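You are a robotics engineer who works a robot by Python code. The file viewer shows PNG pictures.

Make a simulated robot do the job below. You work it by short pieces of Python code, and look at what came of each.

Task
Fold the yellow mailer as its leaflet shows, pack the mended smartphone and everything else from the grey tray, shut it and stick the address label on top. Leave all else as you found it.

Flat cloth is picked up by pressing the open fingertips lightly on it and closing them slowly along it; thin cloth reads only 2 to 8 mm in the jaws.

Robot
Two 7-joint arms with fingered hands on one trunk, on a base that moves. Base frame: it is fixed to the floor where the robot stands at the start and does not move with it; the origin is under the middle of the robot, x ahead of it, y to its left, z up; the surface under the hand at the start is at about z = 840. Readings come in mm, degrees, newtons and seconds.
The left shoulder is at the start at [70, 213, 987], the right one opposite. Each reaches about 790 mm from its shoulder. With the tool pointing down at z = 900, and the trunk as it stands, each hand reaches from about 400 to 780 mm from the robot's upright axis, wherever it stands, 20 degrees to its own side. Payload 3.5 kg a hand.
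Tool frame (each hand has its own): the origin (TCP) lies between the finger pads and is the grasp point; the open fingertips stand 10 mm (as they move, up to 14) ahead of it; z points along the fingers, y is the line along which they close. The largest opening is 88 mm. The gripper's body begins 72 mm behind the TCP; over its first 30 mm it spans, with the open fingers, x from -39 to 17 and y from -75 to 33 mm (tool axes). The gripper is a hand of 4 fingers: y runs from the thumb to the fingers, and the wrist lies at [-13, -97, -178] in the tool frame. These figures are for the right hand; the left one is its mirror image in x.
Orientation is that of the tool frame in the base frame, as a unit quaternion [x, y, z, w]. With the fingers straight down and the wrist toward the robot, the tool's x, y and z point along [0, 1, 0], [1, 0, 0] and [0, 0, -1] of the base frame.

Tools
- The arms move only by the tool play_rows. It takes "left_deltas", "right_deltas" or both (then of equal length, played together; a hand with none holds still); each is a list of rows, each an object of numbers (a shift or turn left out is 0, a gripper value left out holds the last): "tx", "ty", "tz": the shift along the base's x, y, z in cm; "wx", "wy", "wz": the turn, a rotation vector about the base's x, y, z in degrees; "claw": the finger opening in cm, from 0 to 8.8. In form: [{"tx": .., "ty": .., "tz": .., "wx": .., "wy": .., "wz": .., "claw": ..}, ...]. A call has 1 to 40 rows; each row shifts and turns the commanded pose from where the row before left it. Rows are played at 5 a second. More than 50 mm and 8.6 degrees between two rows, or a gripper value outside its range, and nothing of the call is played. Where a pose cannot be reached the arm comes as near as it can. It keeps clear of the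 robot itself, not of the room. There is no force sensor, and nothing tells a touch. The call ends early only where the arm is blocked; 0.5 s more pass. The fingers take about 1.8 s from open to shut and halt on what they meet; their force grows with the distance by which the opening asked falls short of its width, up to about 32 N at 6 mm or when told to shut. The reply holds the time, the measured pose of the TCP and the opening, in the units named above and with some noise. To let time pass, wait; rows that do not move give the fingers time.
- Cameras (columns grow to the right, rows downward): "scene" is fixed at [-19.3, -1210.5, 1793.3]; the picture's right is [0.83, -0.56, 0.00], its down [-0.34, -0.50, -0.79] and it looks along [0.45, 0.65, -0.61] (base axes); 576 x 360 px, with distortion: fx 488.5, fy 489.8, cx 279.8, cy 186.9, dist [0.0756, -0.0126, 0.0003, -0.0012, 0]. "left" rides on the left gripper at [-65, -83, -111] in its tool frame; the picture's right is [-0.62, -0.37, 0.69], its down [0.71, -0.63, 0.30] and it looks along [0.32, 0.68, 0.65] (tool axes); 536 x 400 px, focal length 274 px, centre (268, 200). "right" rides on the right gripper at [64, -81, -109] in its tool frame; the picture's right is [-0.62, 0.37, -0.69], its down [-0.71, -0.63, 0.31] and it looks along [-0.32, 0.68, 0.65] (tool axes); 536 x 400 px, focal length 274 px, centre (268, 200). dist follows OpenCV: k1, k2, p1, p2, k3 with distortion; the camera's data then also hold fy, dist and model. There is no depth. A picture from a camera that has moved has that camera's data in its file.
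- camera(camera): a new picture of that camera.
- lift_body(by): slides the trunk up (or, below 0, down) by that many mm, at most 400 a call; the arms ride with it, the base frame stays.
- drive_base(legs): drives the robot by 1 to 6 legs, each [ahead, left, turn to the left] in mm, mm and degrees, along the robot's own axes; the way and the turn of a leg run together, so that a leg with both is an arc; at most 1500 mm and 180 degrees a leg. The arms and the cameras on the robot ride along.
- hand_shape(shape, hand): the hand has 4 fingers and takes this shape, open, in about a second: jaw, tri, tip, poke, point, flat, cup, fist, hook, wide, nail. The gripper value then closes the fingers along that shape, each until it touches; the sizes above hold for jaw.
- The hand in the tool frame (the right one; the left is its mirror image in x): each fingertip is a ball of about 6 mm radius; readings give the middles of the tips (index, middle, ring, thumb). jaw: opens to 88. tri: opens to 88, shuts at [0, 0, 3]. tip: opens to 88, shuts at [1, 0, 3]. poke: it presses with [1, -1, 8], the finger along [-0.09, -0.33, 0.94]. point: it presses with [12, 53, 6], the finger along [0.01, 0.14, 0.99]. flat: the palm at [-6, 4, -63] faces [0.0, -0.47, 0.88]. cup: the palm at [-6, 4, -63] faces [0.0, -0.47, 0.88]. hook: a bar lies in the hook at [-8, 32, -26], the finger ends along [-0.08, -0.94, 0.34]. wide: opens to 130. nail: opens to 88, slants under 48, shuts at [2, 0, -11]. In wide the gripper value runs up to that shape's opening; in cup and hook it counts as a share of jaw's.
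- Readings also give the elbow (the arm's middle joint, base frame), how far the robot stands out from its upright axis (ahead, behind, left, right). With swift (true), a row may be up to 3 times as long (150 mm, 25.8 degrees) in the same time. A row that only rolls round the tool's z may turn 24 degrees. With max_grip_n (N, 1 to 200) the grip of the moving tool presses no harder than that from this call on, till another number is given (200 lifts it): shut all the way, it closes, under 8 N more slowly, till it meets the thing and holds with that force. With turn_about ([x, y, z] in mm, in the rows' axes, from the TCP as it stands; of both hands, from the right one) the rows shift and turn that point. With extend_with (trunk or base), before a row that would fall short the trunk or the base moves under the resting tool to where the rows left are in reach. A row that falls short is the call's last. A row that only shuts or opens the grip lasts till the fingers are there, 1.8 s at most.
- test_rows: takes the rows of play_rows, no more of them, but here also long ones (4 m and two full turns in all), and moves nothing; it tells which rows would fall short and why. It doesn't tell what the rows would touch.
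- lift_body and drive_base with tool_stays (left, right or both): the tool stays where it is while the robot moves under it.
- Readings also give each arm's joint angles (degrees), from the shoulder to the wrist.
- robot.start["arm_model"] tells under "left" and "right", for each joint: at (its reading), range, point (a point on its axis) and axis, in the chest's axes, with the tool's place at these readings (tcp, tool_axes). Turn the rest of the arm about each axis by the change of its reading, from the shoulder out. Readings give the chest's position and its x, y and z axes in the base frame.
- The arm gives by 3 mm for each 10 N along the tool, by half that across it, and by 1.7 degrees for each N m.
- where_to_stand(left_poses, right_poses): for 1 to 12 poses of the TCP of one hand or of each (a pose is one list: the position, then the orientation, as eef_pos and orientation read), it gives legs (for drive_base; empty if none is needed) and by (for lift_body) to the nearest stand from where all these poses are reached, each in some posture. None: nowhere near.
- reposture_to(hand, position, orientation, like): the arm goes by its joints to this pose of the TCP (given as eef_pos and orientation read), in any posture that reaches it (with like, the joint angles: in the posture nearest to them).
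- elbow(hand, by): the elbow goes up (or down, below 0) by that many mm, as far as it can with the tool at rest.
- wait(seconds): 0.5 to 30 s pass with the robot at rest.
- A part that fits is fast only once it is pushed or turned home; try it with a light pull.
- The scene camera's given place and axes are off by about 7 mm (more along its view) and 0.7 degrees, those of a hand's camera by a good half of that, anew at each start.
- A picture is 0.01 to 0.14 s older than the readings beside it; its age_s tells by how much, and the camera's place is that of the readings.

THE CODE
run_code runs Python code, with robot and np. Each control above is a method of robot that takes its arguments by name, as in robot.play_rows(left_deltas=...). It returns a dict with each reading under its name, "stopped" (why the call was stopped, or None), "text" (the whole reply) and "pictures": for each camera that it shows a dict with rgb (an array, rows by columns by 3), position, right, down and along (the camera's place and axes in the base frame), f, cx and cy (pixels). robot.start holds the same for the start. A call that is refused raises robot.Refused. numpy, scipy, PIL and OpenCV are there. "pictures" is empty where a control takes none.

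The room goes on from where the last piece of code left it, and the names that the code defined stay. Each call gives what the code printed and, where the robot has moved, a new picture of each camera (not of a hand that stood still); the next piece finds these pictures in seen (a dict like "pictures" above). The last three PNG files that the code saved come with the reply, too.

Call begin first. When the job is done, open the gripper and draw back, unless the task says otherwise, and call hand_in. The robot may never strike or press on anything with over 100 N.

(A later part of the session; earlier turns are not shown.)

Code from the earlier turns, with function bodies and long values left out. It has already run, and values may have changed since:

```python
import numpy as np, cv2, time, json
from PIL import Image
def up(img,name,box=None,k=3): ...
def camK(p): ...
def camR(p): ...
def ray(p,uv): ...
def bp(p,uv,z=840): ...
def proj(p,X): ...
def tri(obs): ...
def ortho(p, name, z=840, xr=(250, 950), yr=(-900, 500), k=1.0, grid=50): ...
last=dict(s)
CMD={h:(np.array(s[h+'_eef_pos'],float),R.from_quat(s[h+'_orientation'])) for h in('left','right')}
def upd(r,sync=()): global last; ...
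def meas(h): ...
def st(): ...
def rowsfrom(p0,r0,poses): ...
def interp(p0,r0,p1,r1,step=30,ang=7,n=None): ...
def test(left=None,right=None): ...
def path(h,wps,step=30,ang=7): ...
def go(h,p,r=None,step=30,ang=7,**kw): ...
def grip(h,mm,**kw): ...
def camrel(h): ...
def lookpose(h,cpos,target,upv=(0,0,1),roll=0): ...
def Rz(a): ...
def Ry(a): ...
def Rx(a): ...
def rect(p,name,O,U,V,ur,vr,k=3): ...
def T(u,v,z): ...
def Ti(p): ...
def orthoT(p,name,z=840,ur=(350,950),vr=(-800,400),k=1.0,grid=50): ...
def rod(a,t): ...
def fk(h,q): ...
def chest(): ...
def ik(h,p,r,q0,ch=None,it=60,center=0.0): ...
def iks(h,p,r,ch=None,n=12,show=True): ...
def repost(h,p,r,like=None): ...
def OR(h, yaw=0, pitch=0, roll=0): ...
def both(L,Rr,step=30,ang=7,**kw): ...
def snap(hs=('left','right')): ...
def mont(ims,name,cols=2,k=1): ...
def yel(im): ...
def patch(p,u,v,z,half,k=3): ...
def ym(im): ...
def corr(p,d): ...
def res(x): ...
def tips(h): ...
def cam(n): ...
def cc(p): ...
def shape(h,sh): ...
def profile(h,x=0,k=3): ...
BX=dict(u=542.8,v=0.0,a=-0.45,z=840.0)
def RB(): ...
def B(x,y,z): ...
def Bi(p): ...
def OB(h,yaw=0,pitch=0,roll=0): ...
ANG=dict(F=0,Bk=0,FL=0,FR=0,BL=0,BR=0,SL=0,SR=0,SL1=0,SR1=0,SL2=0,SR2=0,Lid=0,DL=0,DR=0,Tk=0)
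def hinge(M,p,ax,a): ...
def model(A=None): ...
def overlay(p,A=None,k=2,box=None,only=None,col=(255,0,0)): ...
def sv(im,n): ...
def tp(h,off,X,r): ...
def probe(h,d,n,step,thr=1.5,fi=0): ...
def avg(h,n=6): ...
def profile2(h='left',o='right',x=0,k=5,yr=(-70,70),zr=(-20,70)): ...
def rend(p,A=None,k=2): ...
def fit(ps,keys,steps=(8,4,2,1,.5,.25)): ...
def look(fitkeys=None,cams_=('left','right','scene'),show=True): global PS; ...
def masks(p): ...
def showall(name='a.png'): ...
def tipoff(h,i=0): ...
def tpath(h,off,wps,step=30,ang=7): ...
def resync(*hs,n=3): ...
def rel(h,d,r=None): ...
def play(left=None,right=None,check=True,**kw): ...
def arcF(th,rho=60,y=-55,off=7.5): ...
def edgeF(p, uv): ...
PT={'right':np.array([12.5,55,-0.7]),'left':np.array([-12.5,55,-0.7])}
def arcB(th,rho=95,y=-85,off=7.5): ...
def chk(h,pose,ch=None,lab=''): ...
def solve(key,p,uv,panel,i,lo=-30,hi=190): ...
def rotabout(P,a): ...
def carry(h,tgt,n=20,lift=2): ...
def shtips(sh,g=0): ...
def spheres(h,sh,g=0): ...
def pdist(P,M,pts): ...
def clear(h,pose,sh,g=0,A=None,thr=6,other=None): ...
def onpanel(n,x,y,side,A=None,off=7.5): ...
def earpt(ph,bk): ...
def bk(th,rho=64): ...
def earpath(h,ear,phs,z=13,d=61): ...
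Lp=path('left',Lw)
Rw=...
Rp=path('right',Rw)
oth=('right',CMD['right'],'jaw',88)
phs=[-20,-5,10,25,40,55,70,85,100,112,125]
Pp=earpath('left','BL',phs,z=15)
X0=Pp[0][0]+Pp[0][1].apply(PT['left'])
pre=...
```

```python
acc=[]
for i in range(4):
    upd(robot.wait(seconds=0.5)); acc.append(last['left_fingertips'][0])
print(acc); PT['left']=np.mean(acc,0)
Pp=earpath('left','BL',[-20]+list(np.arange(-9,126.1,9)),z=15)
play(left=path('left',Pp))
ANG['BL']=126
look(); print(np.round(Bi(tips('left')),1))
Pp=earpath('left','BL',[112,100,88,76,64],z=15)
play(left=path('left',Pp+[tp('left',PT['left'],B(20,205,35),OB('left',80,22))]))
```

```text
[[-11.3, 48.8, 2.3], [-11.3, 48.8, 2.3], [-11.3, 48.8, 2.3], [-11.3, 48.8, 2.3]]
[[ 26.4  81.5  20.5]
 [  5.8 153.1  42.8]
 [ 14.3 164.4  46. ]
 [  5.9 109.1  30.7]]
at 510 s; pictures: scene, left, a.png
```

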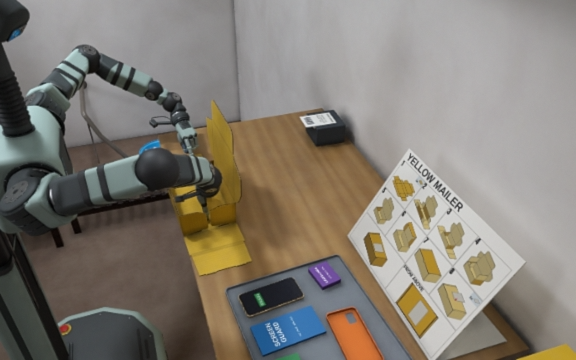

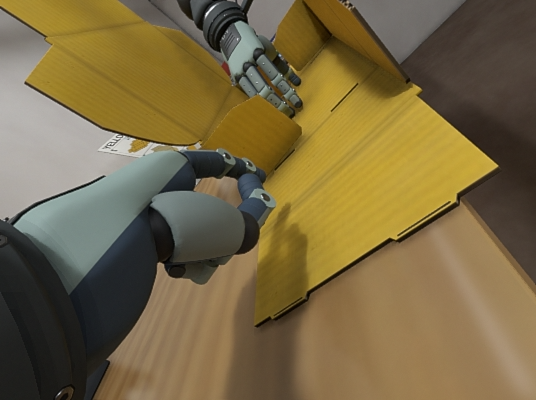

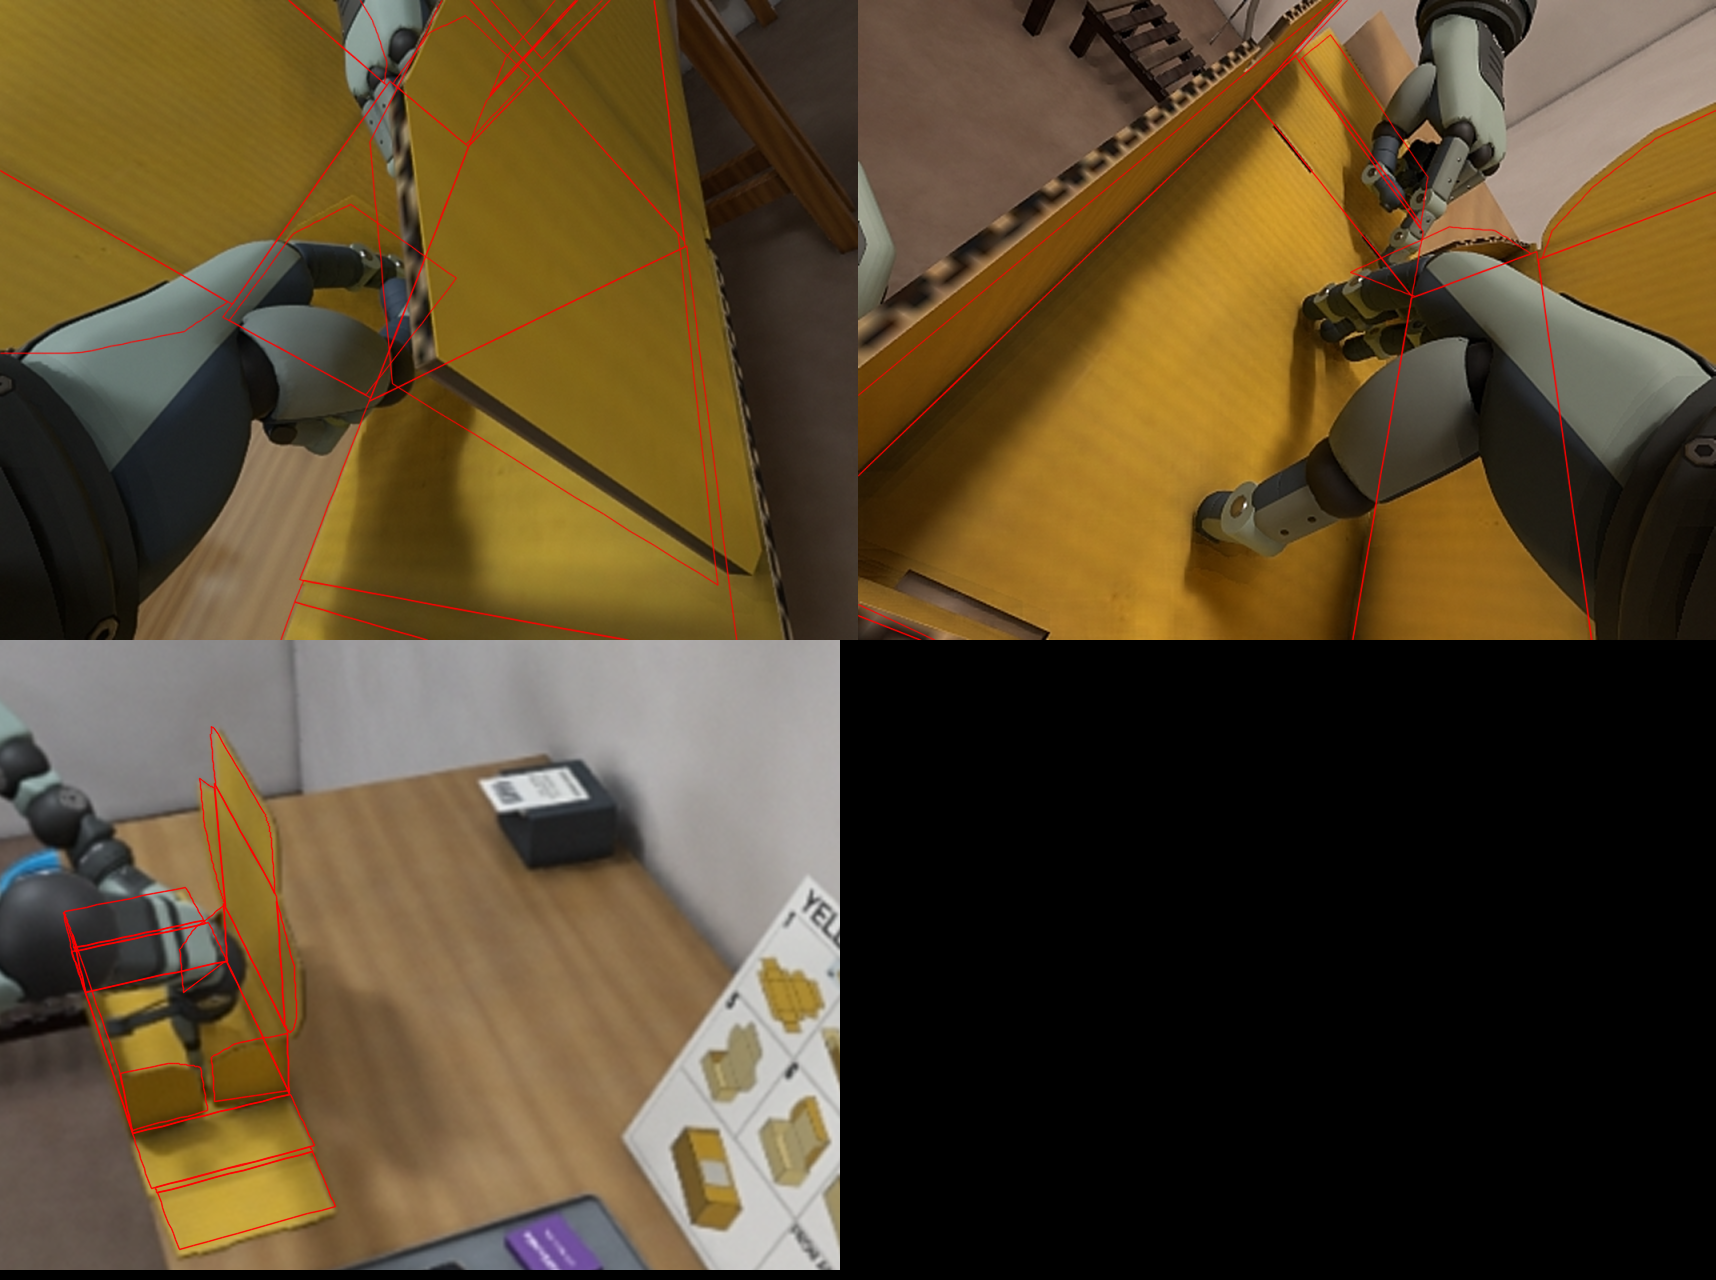

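```python
ANG['BL']=95
look(); 
r=robot.wait(seconds=0.5); print([k for k in r if 'finger' in k]); print(last['left_fingertips'])
```

```text
['left_finger_gap', 'left_fingertips', 'right_finger_gap', 'right_fingertips']
[[-12.3, 51.8, 0.3], [7.8, -4.8, -47.9], [20.9, -8.6, -52.9], [-14.5, 25.6, -22.2]]
at 514 s; pictures: scene, a.png
```

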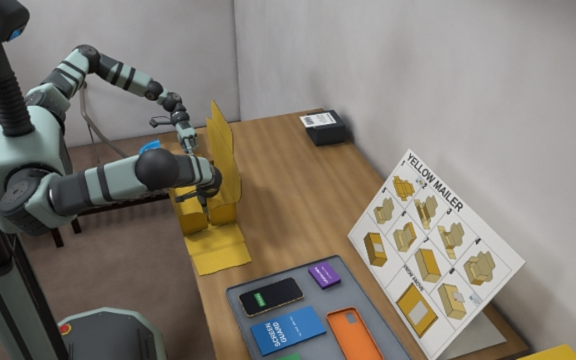

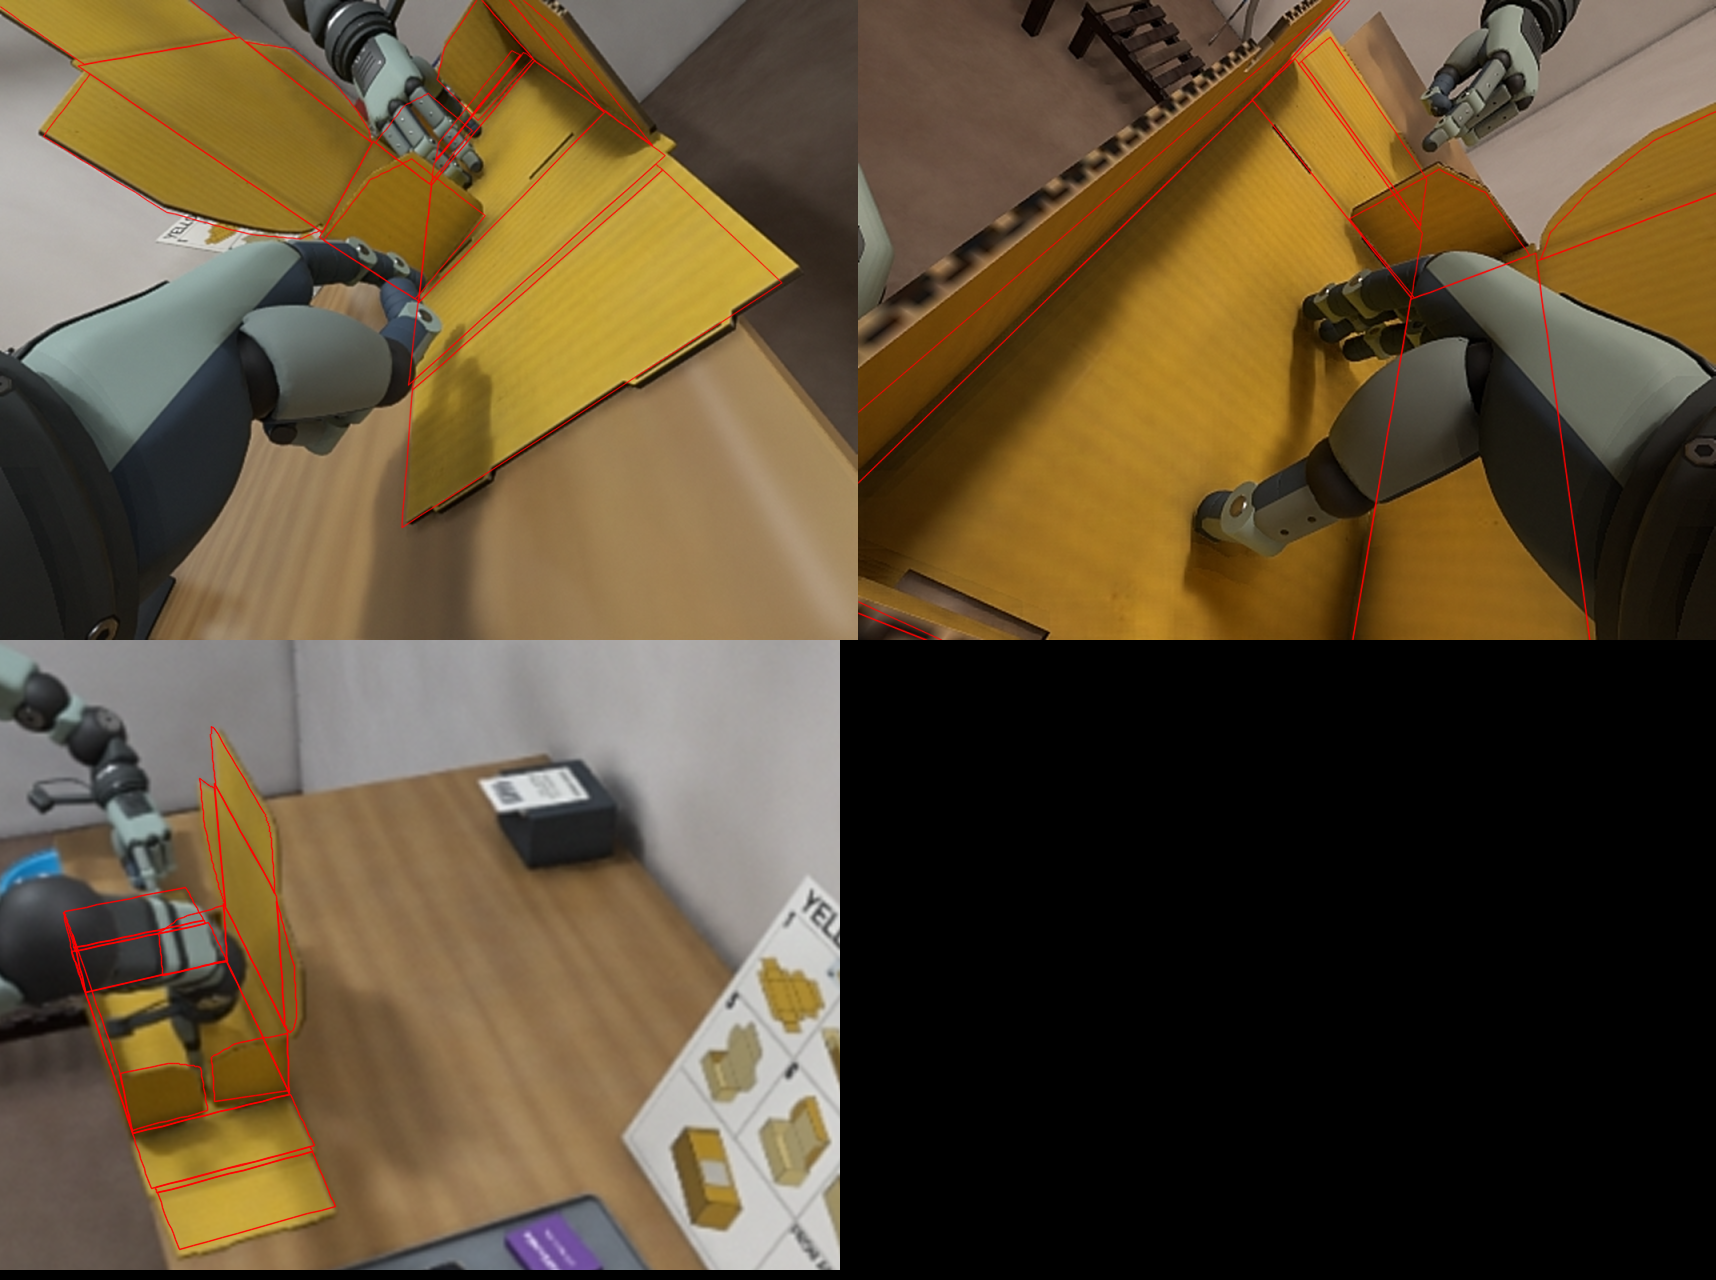

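```python
PT['left']=np.array([-12.5,55,-0.7])
BX['u']-=1.2; BX['a']+=0.55
oth=('right',CMD['right'],'jaw',88)
Pp=earpath('left','FL',[-20]+list(np.arange(-10,125.1,9)),z=15)
X0=Pp[0][0]+Pp[0][1].apply(PT['left'])
pre=tpath('left',PT['left'],[(B(-60,240,50),OB('left',75,22)),(B(-115,220,40),Pp[0][1]),(X0,Pp[0][1])])
for p in pre: print(np.round(Bi(p[0]+p[1].apply(PT['left']))),clear('left',p,'point',0,other=oth))
play(left=pre)
play(left=path('left',Pp))
ANG['FL']=125
look(); print(np.round(Bi(tips('left')),1))
Pp=earpath('left','FL',[112,100,88,76,64],z=15)
play(left=path('left',Pp+[tp('left',PT['left'],B(-20,205,35),OB('left',80,22))]))
ANG['FL']=88
sv(np.array(Image.open('a.png')),'b.png')
look()
```

```text
[  2. 210.  43.] {}
[-19. 220.  45.] {}
[-39. 230.  48.] {}
[-60. 240.  50.] {}
[-78. 233.  47.] {}
[-97. 227.  43.] {}
[-115.  220.   40.] {}
[-110.  195.   27.] {}
[-106.  171.   14.] {}
[[-21.9  87.5  16.4]
 [  1.5 157.2  39.3]
 [ 14.9 162.   42.4]
 [-22.5 120.4  27.2]]
at 527 s; pictures: scene, left, b.png, a.png
```

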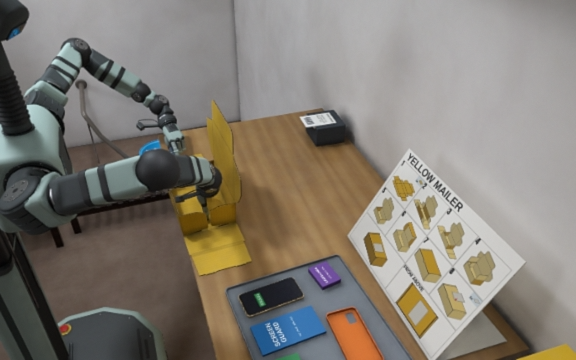

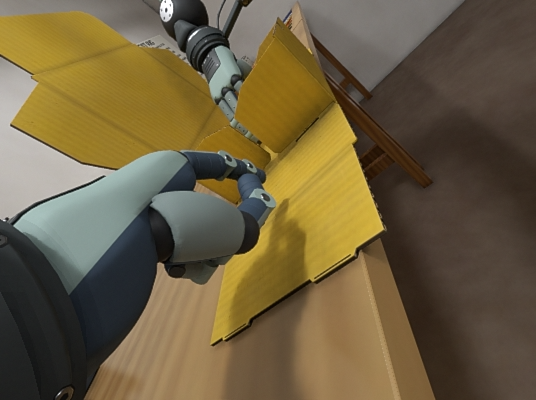

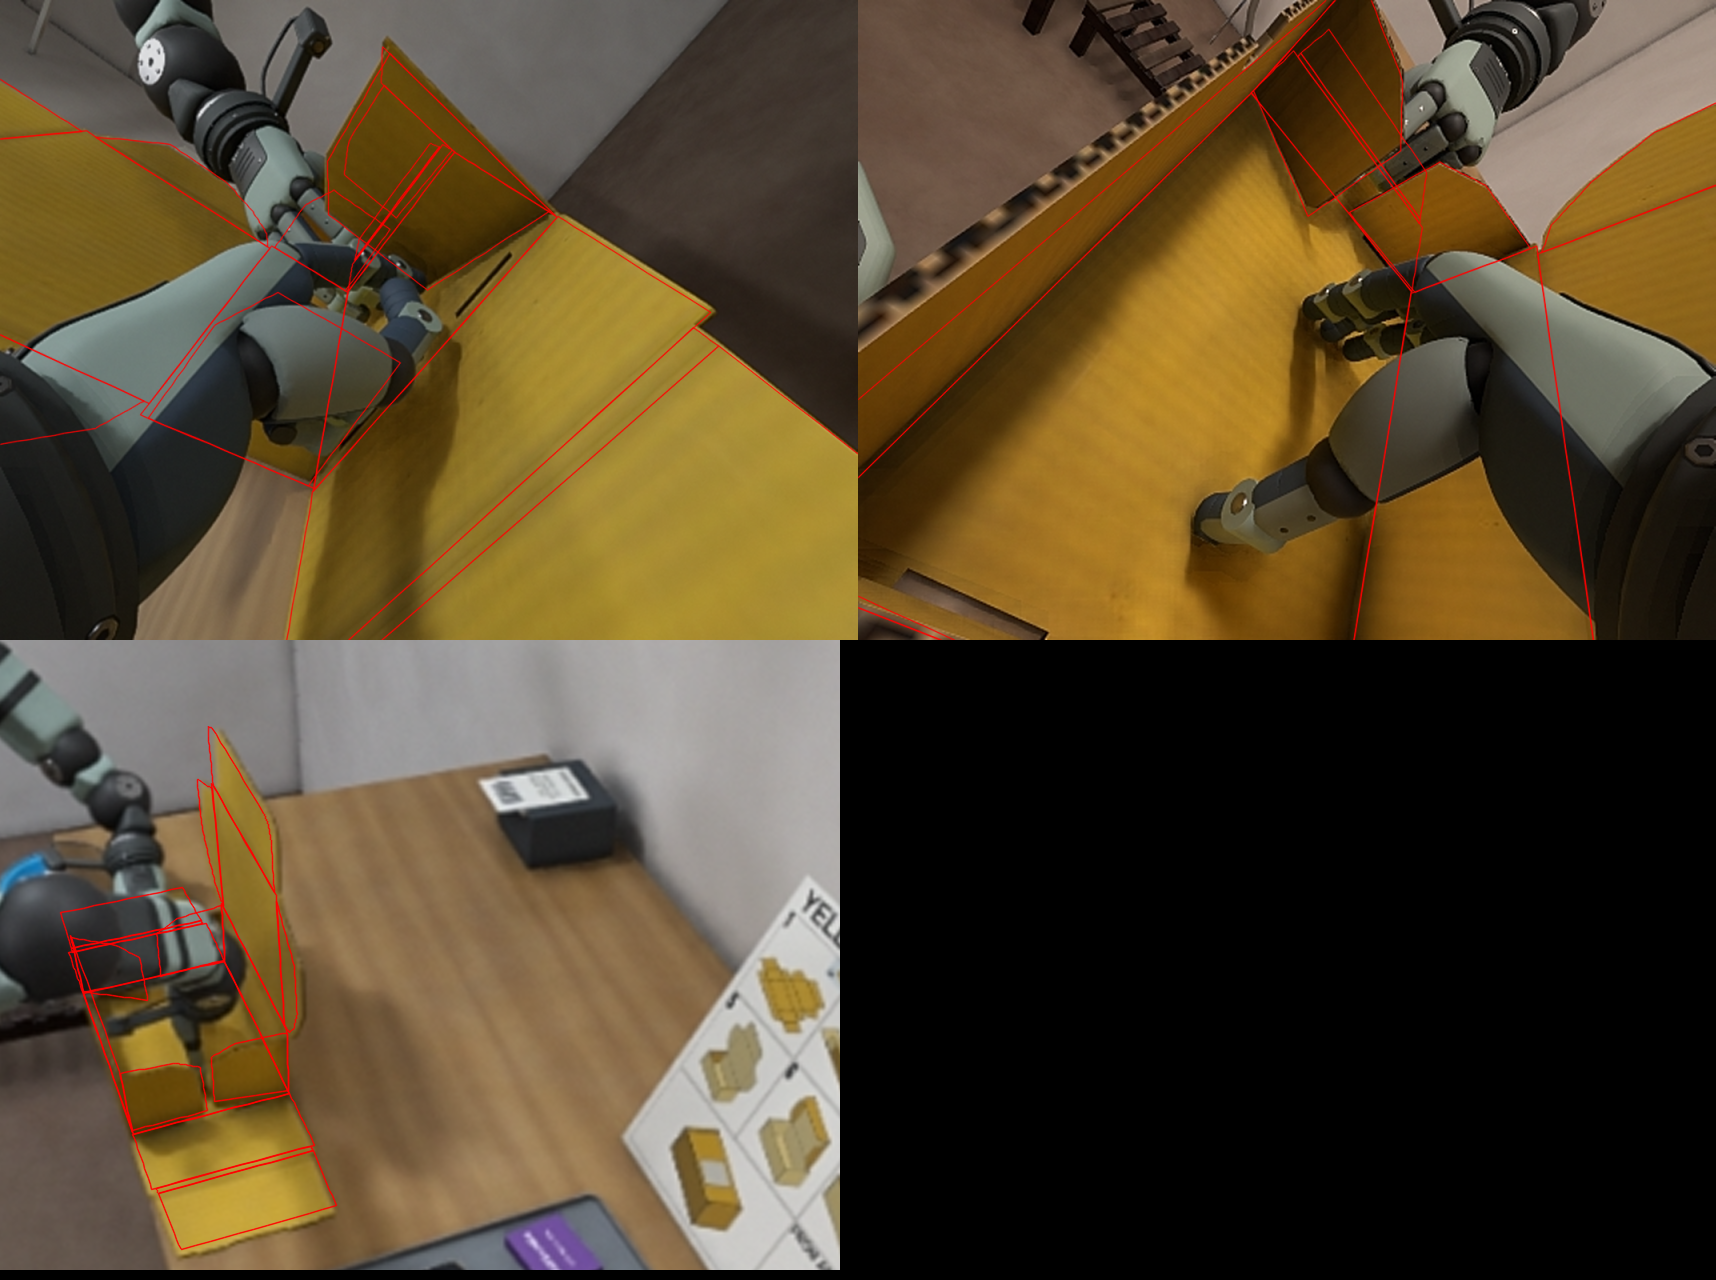

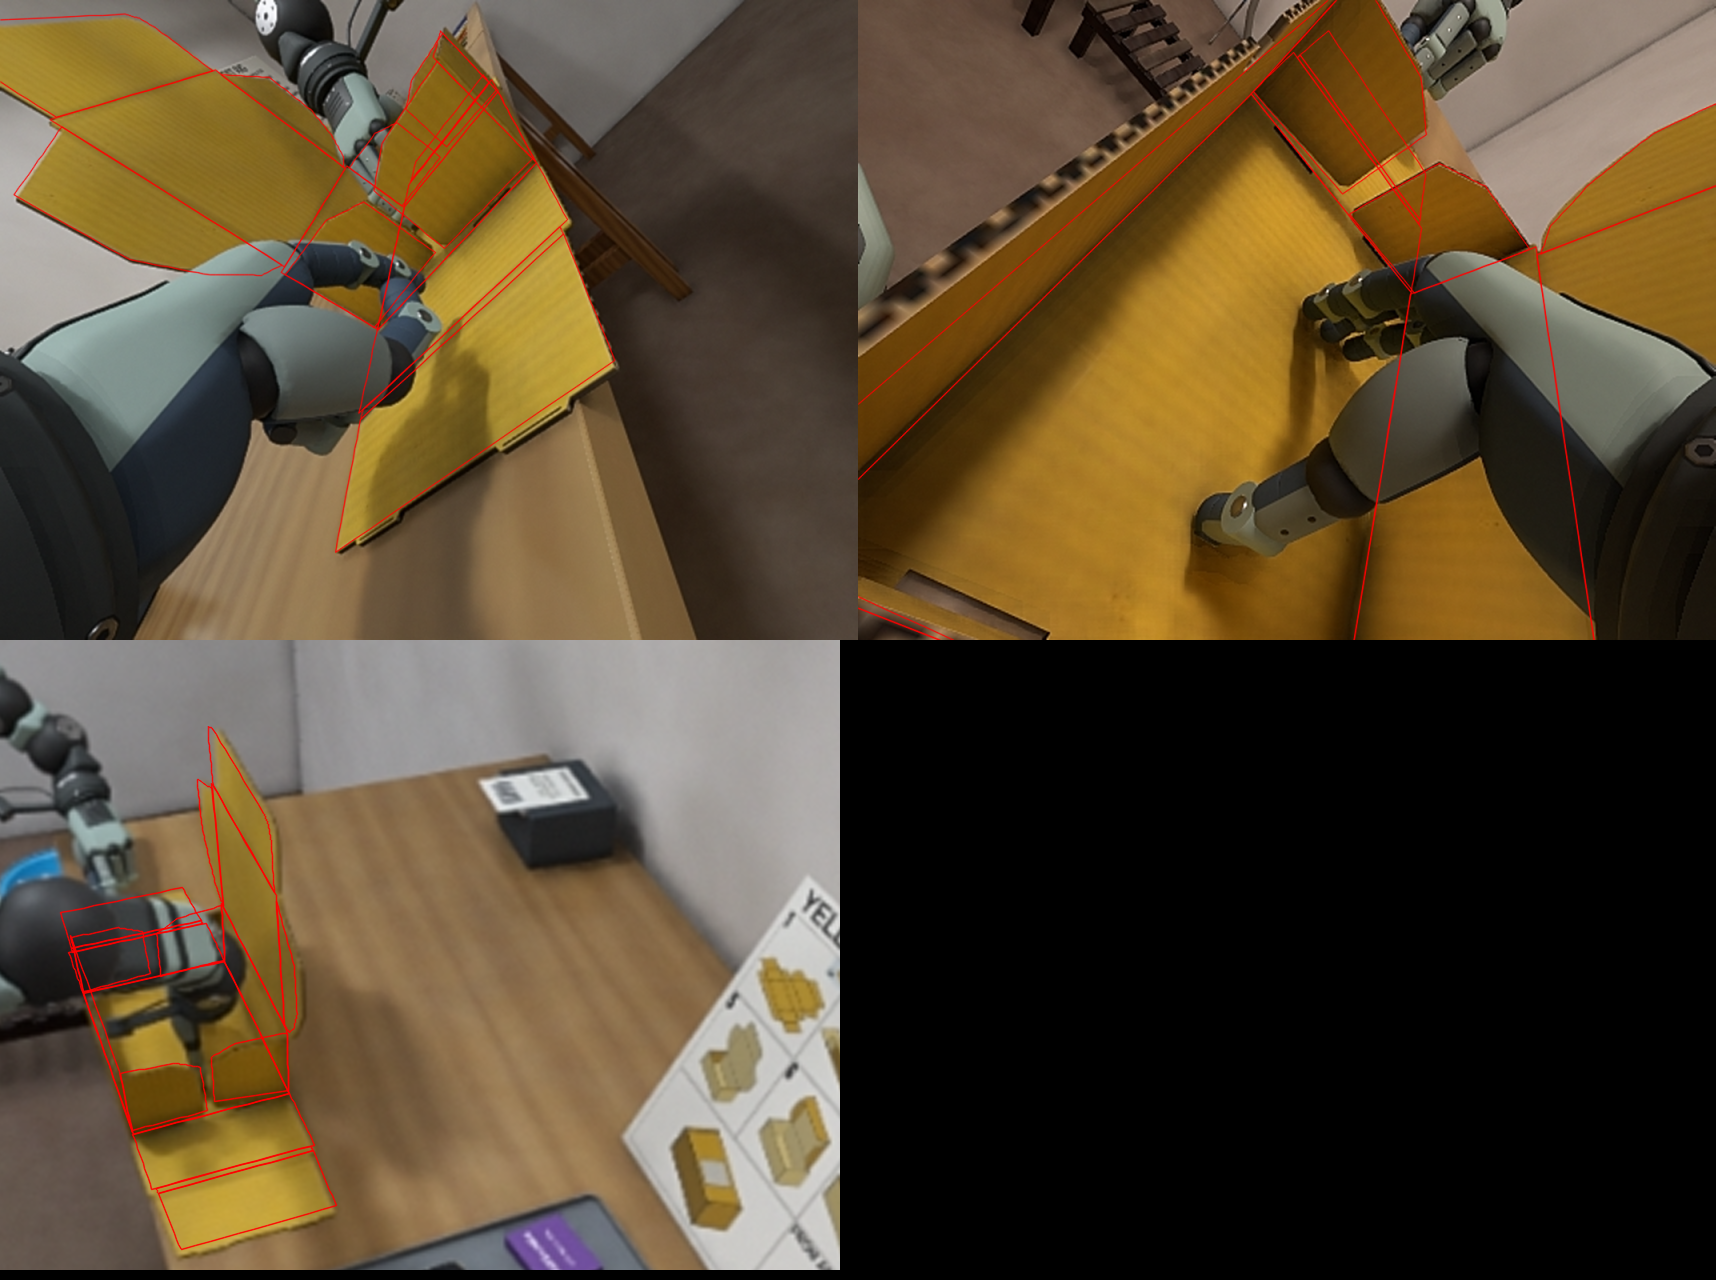

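```python
p=PS['left']
up(p['rgb'],'a.png',(320,120,480,400),4)
for uv in [(364,250),(380,325),(396,399)]: print('edge',np.round(Ti(bp(p,uv,840)),1))
for uv in [(384,229),(356,141),(353,145)]: X=bp(p,uv,843); print('corner',np.round(Ti(X),1),np.round(Bi(X),1))
```

```text
edge [374.7 284.4 840. ]
edge [376.5 318.  840. ]
edge [377.7 339.8 840. ]
corner [361.5 283.2 843. ] [-70.5 280.6   2.5]
corner [357.8 205.9 843. ] [-77.4 203.6   2.5]
corner [360.6 207.3 843. ] [-74.6 204.9   2.5]
at 527 s; pictures: a.png
```

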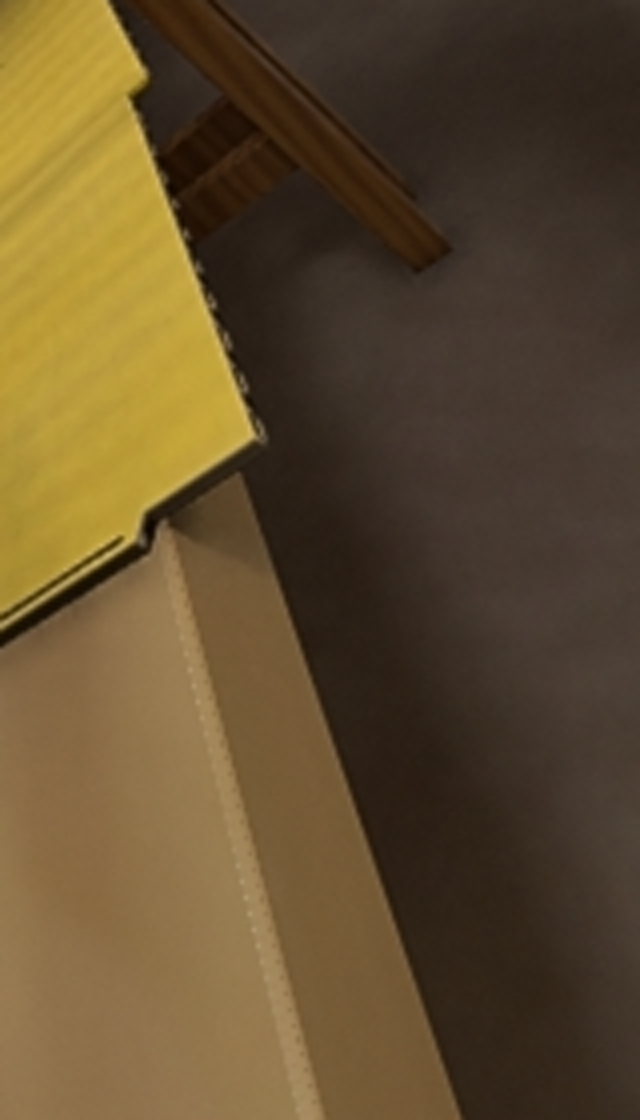

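```python
def tabclear(h,pose,sh,g):
    P,rad,lab=spheres(h,sh,g);W=Ti(pose[0]+pose[1].apply(P))
    du=np.maximum(374-W[:,0],0);dz=np.maximum(np.maximum(W[:,2]-840,808-W[:,2]),0);d=np.hypot(du,dz)-rad;i=d.argmin();return lab[i],round(d[i],1)
def MT(h,g=88): return np.array([9 if h=='left' else -9,6+g/2,3.])
def liftpose(h,al,x,yaw,pitch,Rr=130):
    g=1 if h=='left' else -1
    X=B(x,g*(118+Rr*np.cos(np.radians(al))),2+Rr*np.sin(np.radians(al)))
    return tp(h,MT(h),X,OB(h,yaw,pitch))
def sideA(h,t0,psi):
    S='SL' if h=='left' else 'SR';return {S:t0,S+'1':psi*0.52,S+'2':psi*0.48}
def wallang(h,pose,sh='jaw',g=88,psi=None):
    # smallest wall angle at which the hand does not penetrate the side panels
    P,rad,lab=spheres(h,sh,g);Pb=Bi(pose[0]+pose[1].apply(P));S='SL' if h=='left' else 'SR'
    for t in range(110,-1,-2):
        M=model(sideA(h,t,min(t*0.6,28) if psi is None else psi))
        d=np.min([pdist(Pb,*M[k])-rad for k in(S,S+'1',S+'2')],0)
        if d.min()<0: return t,lab[d.argmin()],np.round(Pb[d.argmin()]).tolist()
    return None
LW=[(-11,-105,20,55),(-11,-73,20,55),(-3,-73,20,55),(5,-73,20,55),(10,-66,20,55),(16,-55,22,55),(25,-48,25,55),(35,-45,28,55),(45,-45,35,55),(53,-38,45,55),(60,-28,57,55),(68,-15,70,55),(76,-3,80,55),(85,5,88,55),(93,8,90,55)]
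oth=('right',CMD['right'],'jaw',88)
for w in LW:
    ps=liftpose('left',*w);wa=wallang('left',ps)
    c=clear('left',ps,'jaw',88,sideA('left',wa[0]+2 if wa else 0,min(wa[0]*.6,28) if wa else 0),other=oth)
    print(w,tabclear('left',ps,'jaw',88),wa,{k:v for k,v in c.items() if not k.startswith(('table','SL2:tip'))})
pre=[(B(-60,300,70),OB('left',60,30)),(B(-170,300,50),OB('left',35,45)),liftpose('left',8,-125,20,55)]
Pp=path('left',pre+[liftpose('left',*w) for w in LW])
for ps in path('left',pre+[liftpose('left',*LW[0])]): print(np.round(Bi(ps[0])),tabclear('left',ps,'jaw',88),clear('left',ps,'jaw',88))
print(len(Pp)); print(test(left=pre+[liftpose('left',*w) for w in LW]))
```

```text
(-11, -105, 20, 55) ('tip2', np.float64(38.1)) None {}
(-11, -73, 20, 55) ('tip2', np.float64(6.1)) None {}
(-3, -73, 20, 55) ('tip2', np.float64(6.2)) (0, 'tip2', [-71.0, 262.0, -3.0]) {'SL2:f1': 2, 'SL2:f2': 0}
(5, -73, 20, 55) ('tip1', np.float64(13.9)) (6, 'tip1', [-73.0, 248.0, 13.0]) {'SL2:f0': 6, 'SL2:f1': 2, 'SL2:f2': 1}
(10, -66, 20, 55) ('tip1', np.float64(20.4)) (12, 'f1', [-73.0, 249.0, 30.0]) {'SL2:f0': 2, 'SL2:f1': 3, 'SL2:f2': 4}
(16, -55, 22, 55) ('tip1', np.float64(32.8)) (18, 'f0', [-75.0, 236.0, 47.0]) {'SL2:f0': -1, 'SL2:f1': 1, 'SL2:f2': 6}
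(25, -48, 25, 55) ('tip3', np.float64(39.3)) (26, 'f0', [-69.0, 230.0, 66.0]) {'SL2:f0': 1, 'SL2:f1': 4}
(35, -45, 28, 55) ('tip3', np.float64(35.0)) (34, 'f0', [-59.0, 216.0, 81.0]) {'SL2:f0': 2}
(45, -45, 35, 55) ('tip3', np.float64(34.1)) (42, 'tip0', [-53.0, 198.0, 94.0]) {'SL2:f0': 3}
(53, -38, 45, 55) ('tip3', np.float64(29.6)) (50, 'tip0', [-48.0, 186.0, 106.0]) {}
(60, -28, 57, 55) ('tip3', np.float64(28.5)) (56, 'tip0', [-40.0, 175.0, 115.0]) {}
(68, -15, 70, 55) ('tip3', np.float64(35.7)) (62, 'tip0', [-28.0, 162.0, 123.0]) {}
(76, -3, 80, 55) ('tip3', np.float64(41.3)) (68, 'tip0', [-17.0, 147.0, 128.0]) {}
(85, 5, 88, 55) ('tip3', np.float64(44.7)) (76, 'tip0', [-9.0, 129.0, 132.0]) {}
(93, 8, 90, 55) ('tip3', np.float64(45.0)) (84, 'tip0', [-6.0, 111.0, 132.0]) {}
[-27. 268.  28.] ('tip3', np.float64(0.2)) {'table:tip3': 0}
[-38. 279.  42.] ('tip3', np.float64(12.7)) {}
[-49. 289.  56.] ('tip3', np.float64(27.2)) {}
[-60. 300.  70.] ('tip3', np.float64(44.7)) {}
[-82. 300.  66.] ('tip3', np.float64(56.1)) {}
[-104.  300.   62.] ('tip3', np.float64(73.5)) {}
[-126.  300.   58.] ('tip2', np.float64(88.2)) {}
[-148.  300.   54.] ('tip2', np.float64(94.7)) {}
[-170.  300.   50.] ('tip2', np.float64(105.6)) {}
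[-166.  283.   27.] ('tip2', np.float64(88.4)) {}
[-162.  266.    4.] ('tip2', np.float64(73.2)) {}
[-157.  249.  -19.] ('tip2', np.float64(61.9)) {}
[-147.  248.  -41.] ('tip2', np.float64(48.1)) {}
[-137.  248.  -62.] ('tip2', np.float64(38.1)) {}
34
every row is in reach
left fingertips at the last pose, as now bent (base frame): [[443.0, 1.0, 977.0], [478.0, 68.0, 957.0], [492.0, 70.0, 958.0], [447.0, 35.0, 969.0]]
at 529 s; pictures: scene
```

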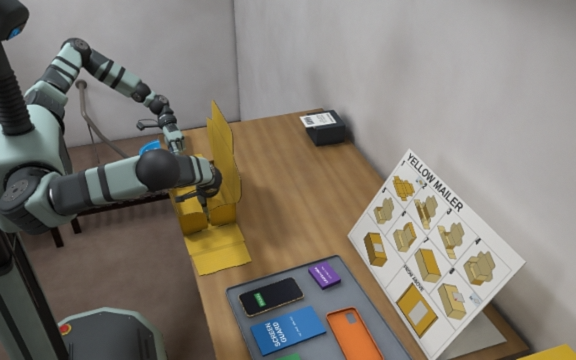

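```python
LW[1]=(-11,-69.5,20,55);LW[2]=(-3,-69.5,20,55);LW[3]=(5,-69,20,55);LW[4]=(10,-63,20,55)
play(left=path('left',pre[:1]))
shape('left','jaw')
play(left=path('left',pre[1:]+[liftpose('left',*LW[0])]))
play(left=path('left',[liftpose('left',-11,-78,20,55)],step=12))
look(); st(); print(np.round(Bi(tips('left')),1),np.round(Ti(tips('left')),1))
```

```text
left jaw [[-5.0, 50.2, 2.2], [8.9, 42.0, 3.5], [22.6, 43.5, 2.1], [-0.9, -47.4, 1.9]] 78.5
left [376.4 155.6 781.3] err [-0.  -1.   2.8] 0.2 gap 80.7 jaw q [152.6, 114.3, -53.7, 119.8, -62.1, -16.7, -143.4] elb [133.1, 456.5, 972.3]
right [ 427.4 -134.3  850.8] err [ 1.8 -0.3  3.8] 0.2 gap 76.5 jaw q [115.0, 23.9, 43.3, 103.1, 10.7, -18.7, -89.9] elb [231.0, -384.0, 1208.5]
t 537.4 base [-7.4, 5.2, -15.1] chest [-5.7, 5.8, 1112.6]
[[ -83.2  231.6  -19.3]
 [ -77.7  244.9  -19.4]
 [ -75.9  258.2  -18.9]
 [-136.4  256.2 -101.1]] [[350.9 233.6 821.2]
 [355.8 247.1 821.1]
 [357.1 260.5 821.6]
 [296.7 256.  739.4]]
at 538 s; pictures: scene, left, a.png
```

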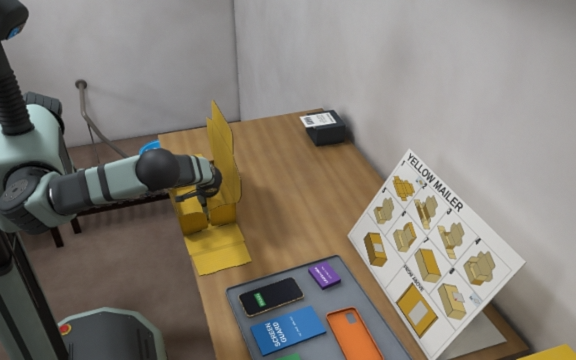

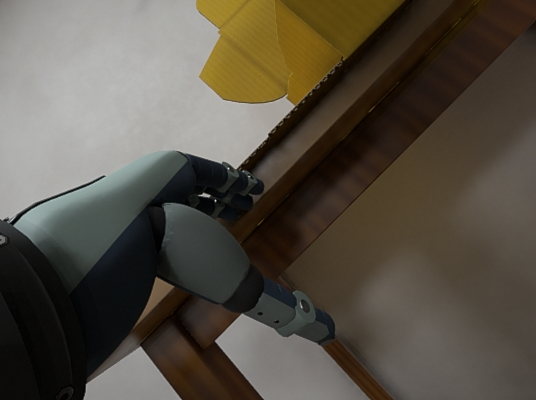

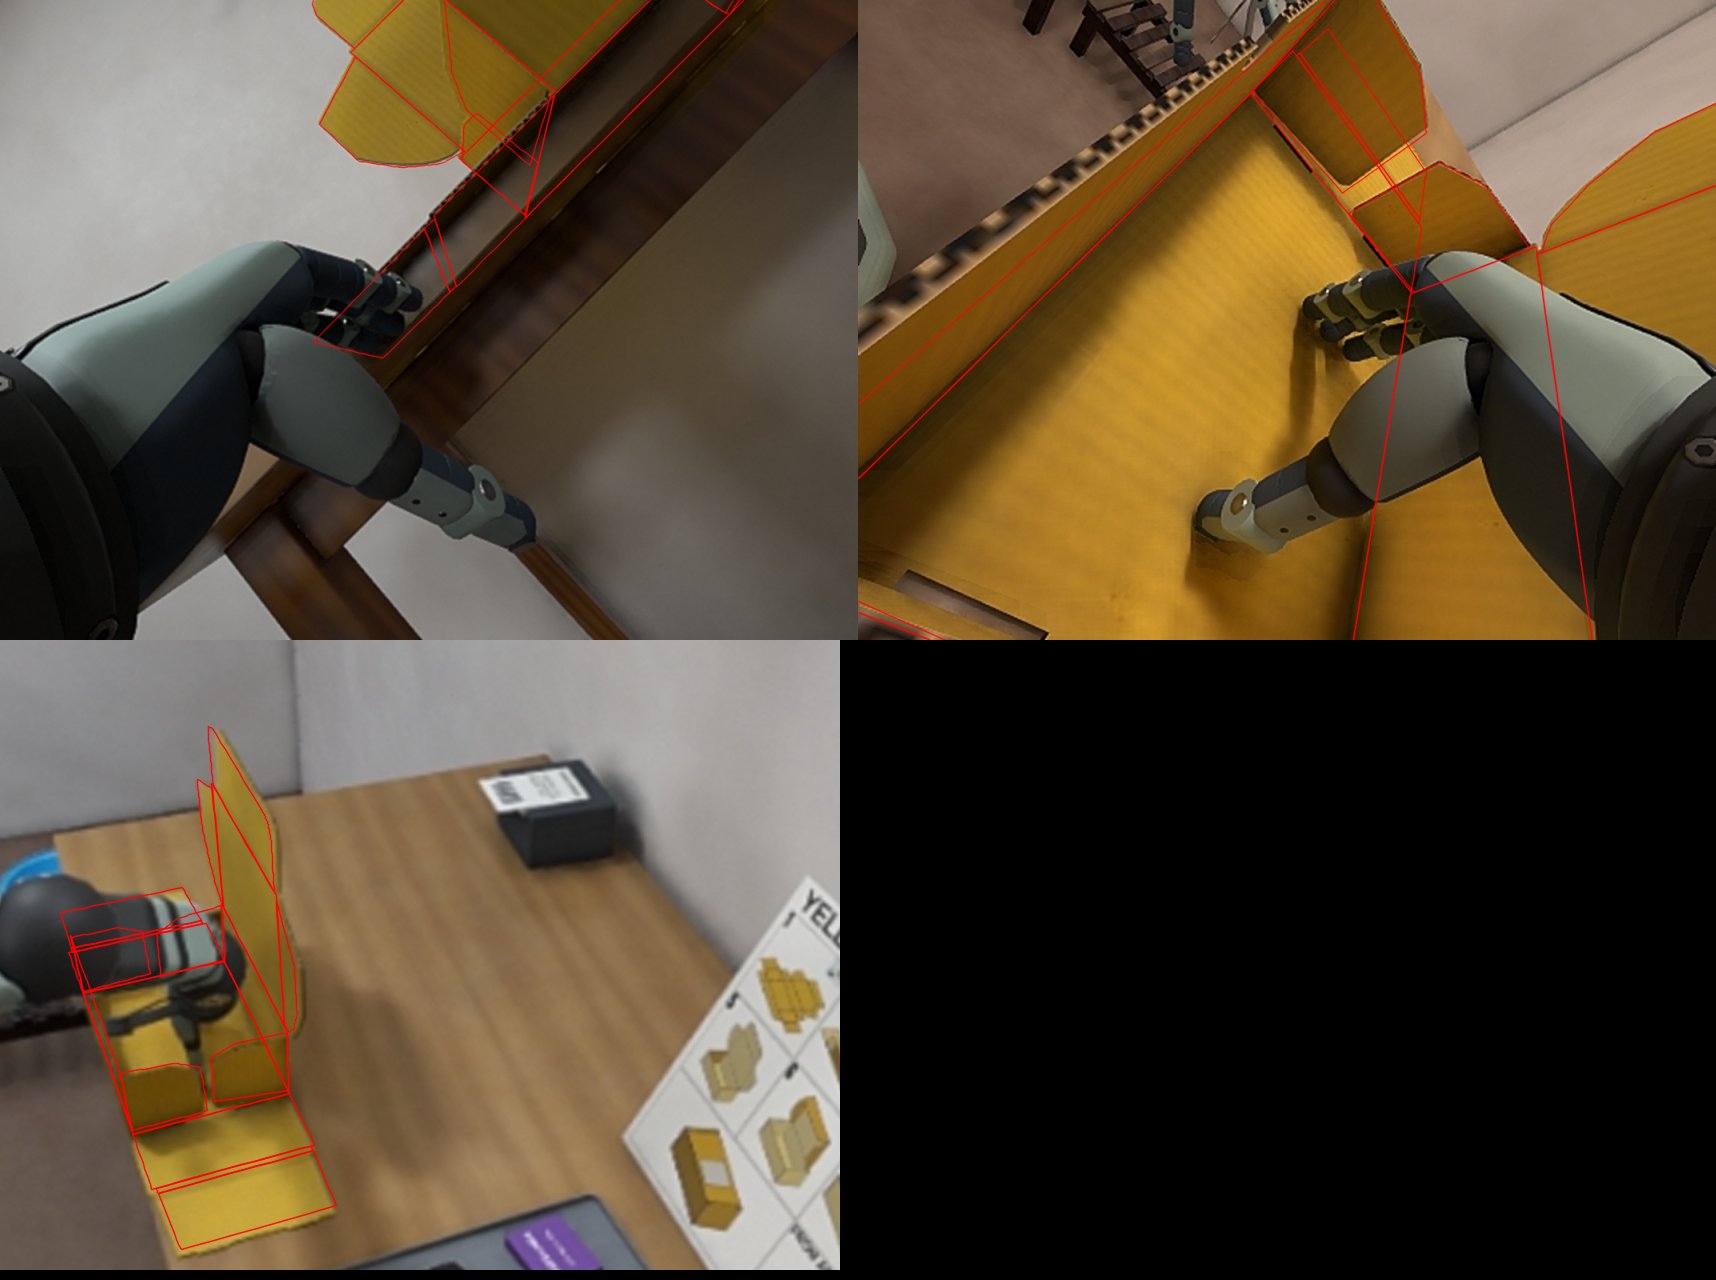

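```python
LW[1]=(-11,-68,20,55);LW[2]=(-3,-68,20,55);LW[3]=(4,-67,20,55);LW[4]=(10,-61,20,55)
print(test(left=[liftpose('left',*w) for w in LW[1:]]))
play(left=path('left',[liftpose('left',*w) for w in LW[1:7]],step=7))
ANG.update(sideA('left',26,12))
look(); st(); print(np.round(Bi(tips('left')),1))
```

```text
every row is in reach
left fingertips at the last pose, as now bent (base frame): [[449.0, 0.0, 974.0], [462.0, -4.0, 974.0], [477.0, -5.0, 976.0], [466.0, 55.0, 893.0]]
left [404.8 141.4 859. ] err [ 0.3 -1.8  0.8] 0.4 gap 81.4 jaw q [150.8, 99.9, -45.5, 133.8, -59.3, -8.6, -140.5] elb [170.5, 473.0, 1038.1]
right [ 427.4 -134.3  850.6] err [ 1.8 -0.3  3.6] 0.5 gap 86.7 jaw q [114.9, 24.1, 43.3, 103.2, 10.5, -18.6, -90.0] elb [229.2, -380.6, 1204.6]
t 543.5 base [-7.5, 5.1, -15.1] chest [-5.6, 5.8, 1112.5]
[[ -53.6  222.    58.4]
 [ -46.4  234.8   57.6]
 [ -44.1  247.9   58.6]
 [-105.1  250.5  -24. ]]
at 544 s; pictures: scene, right, left, a.png
```

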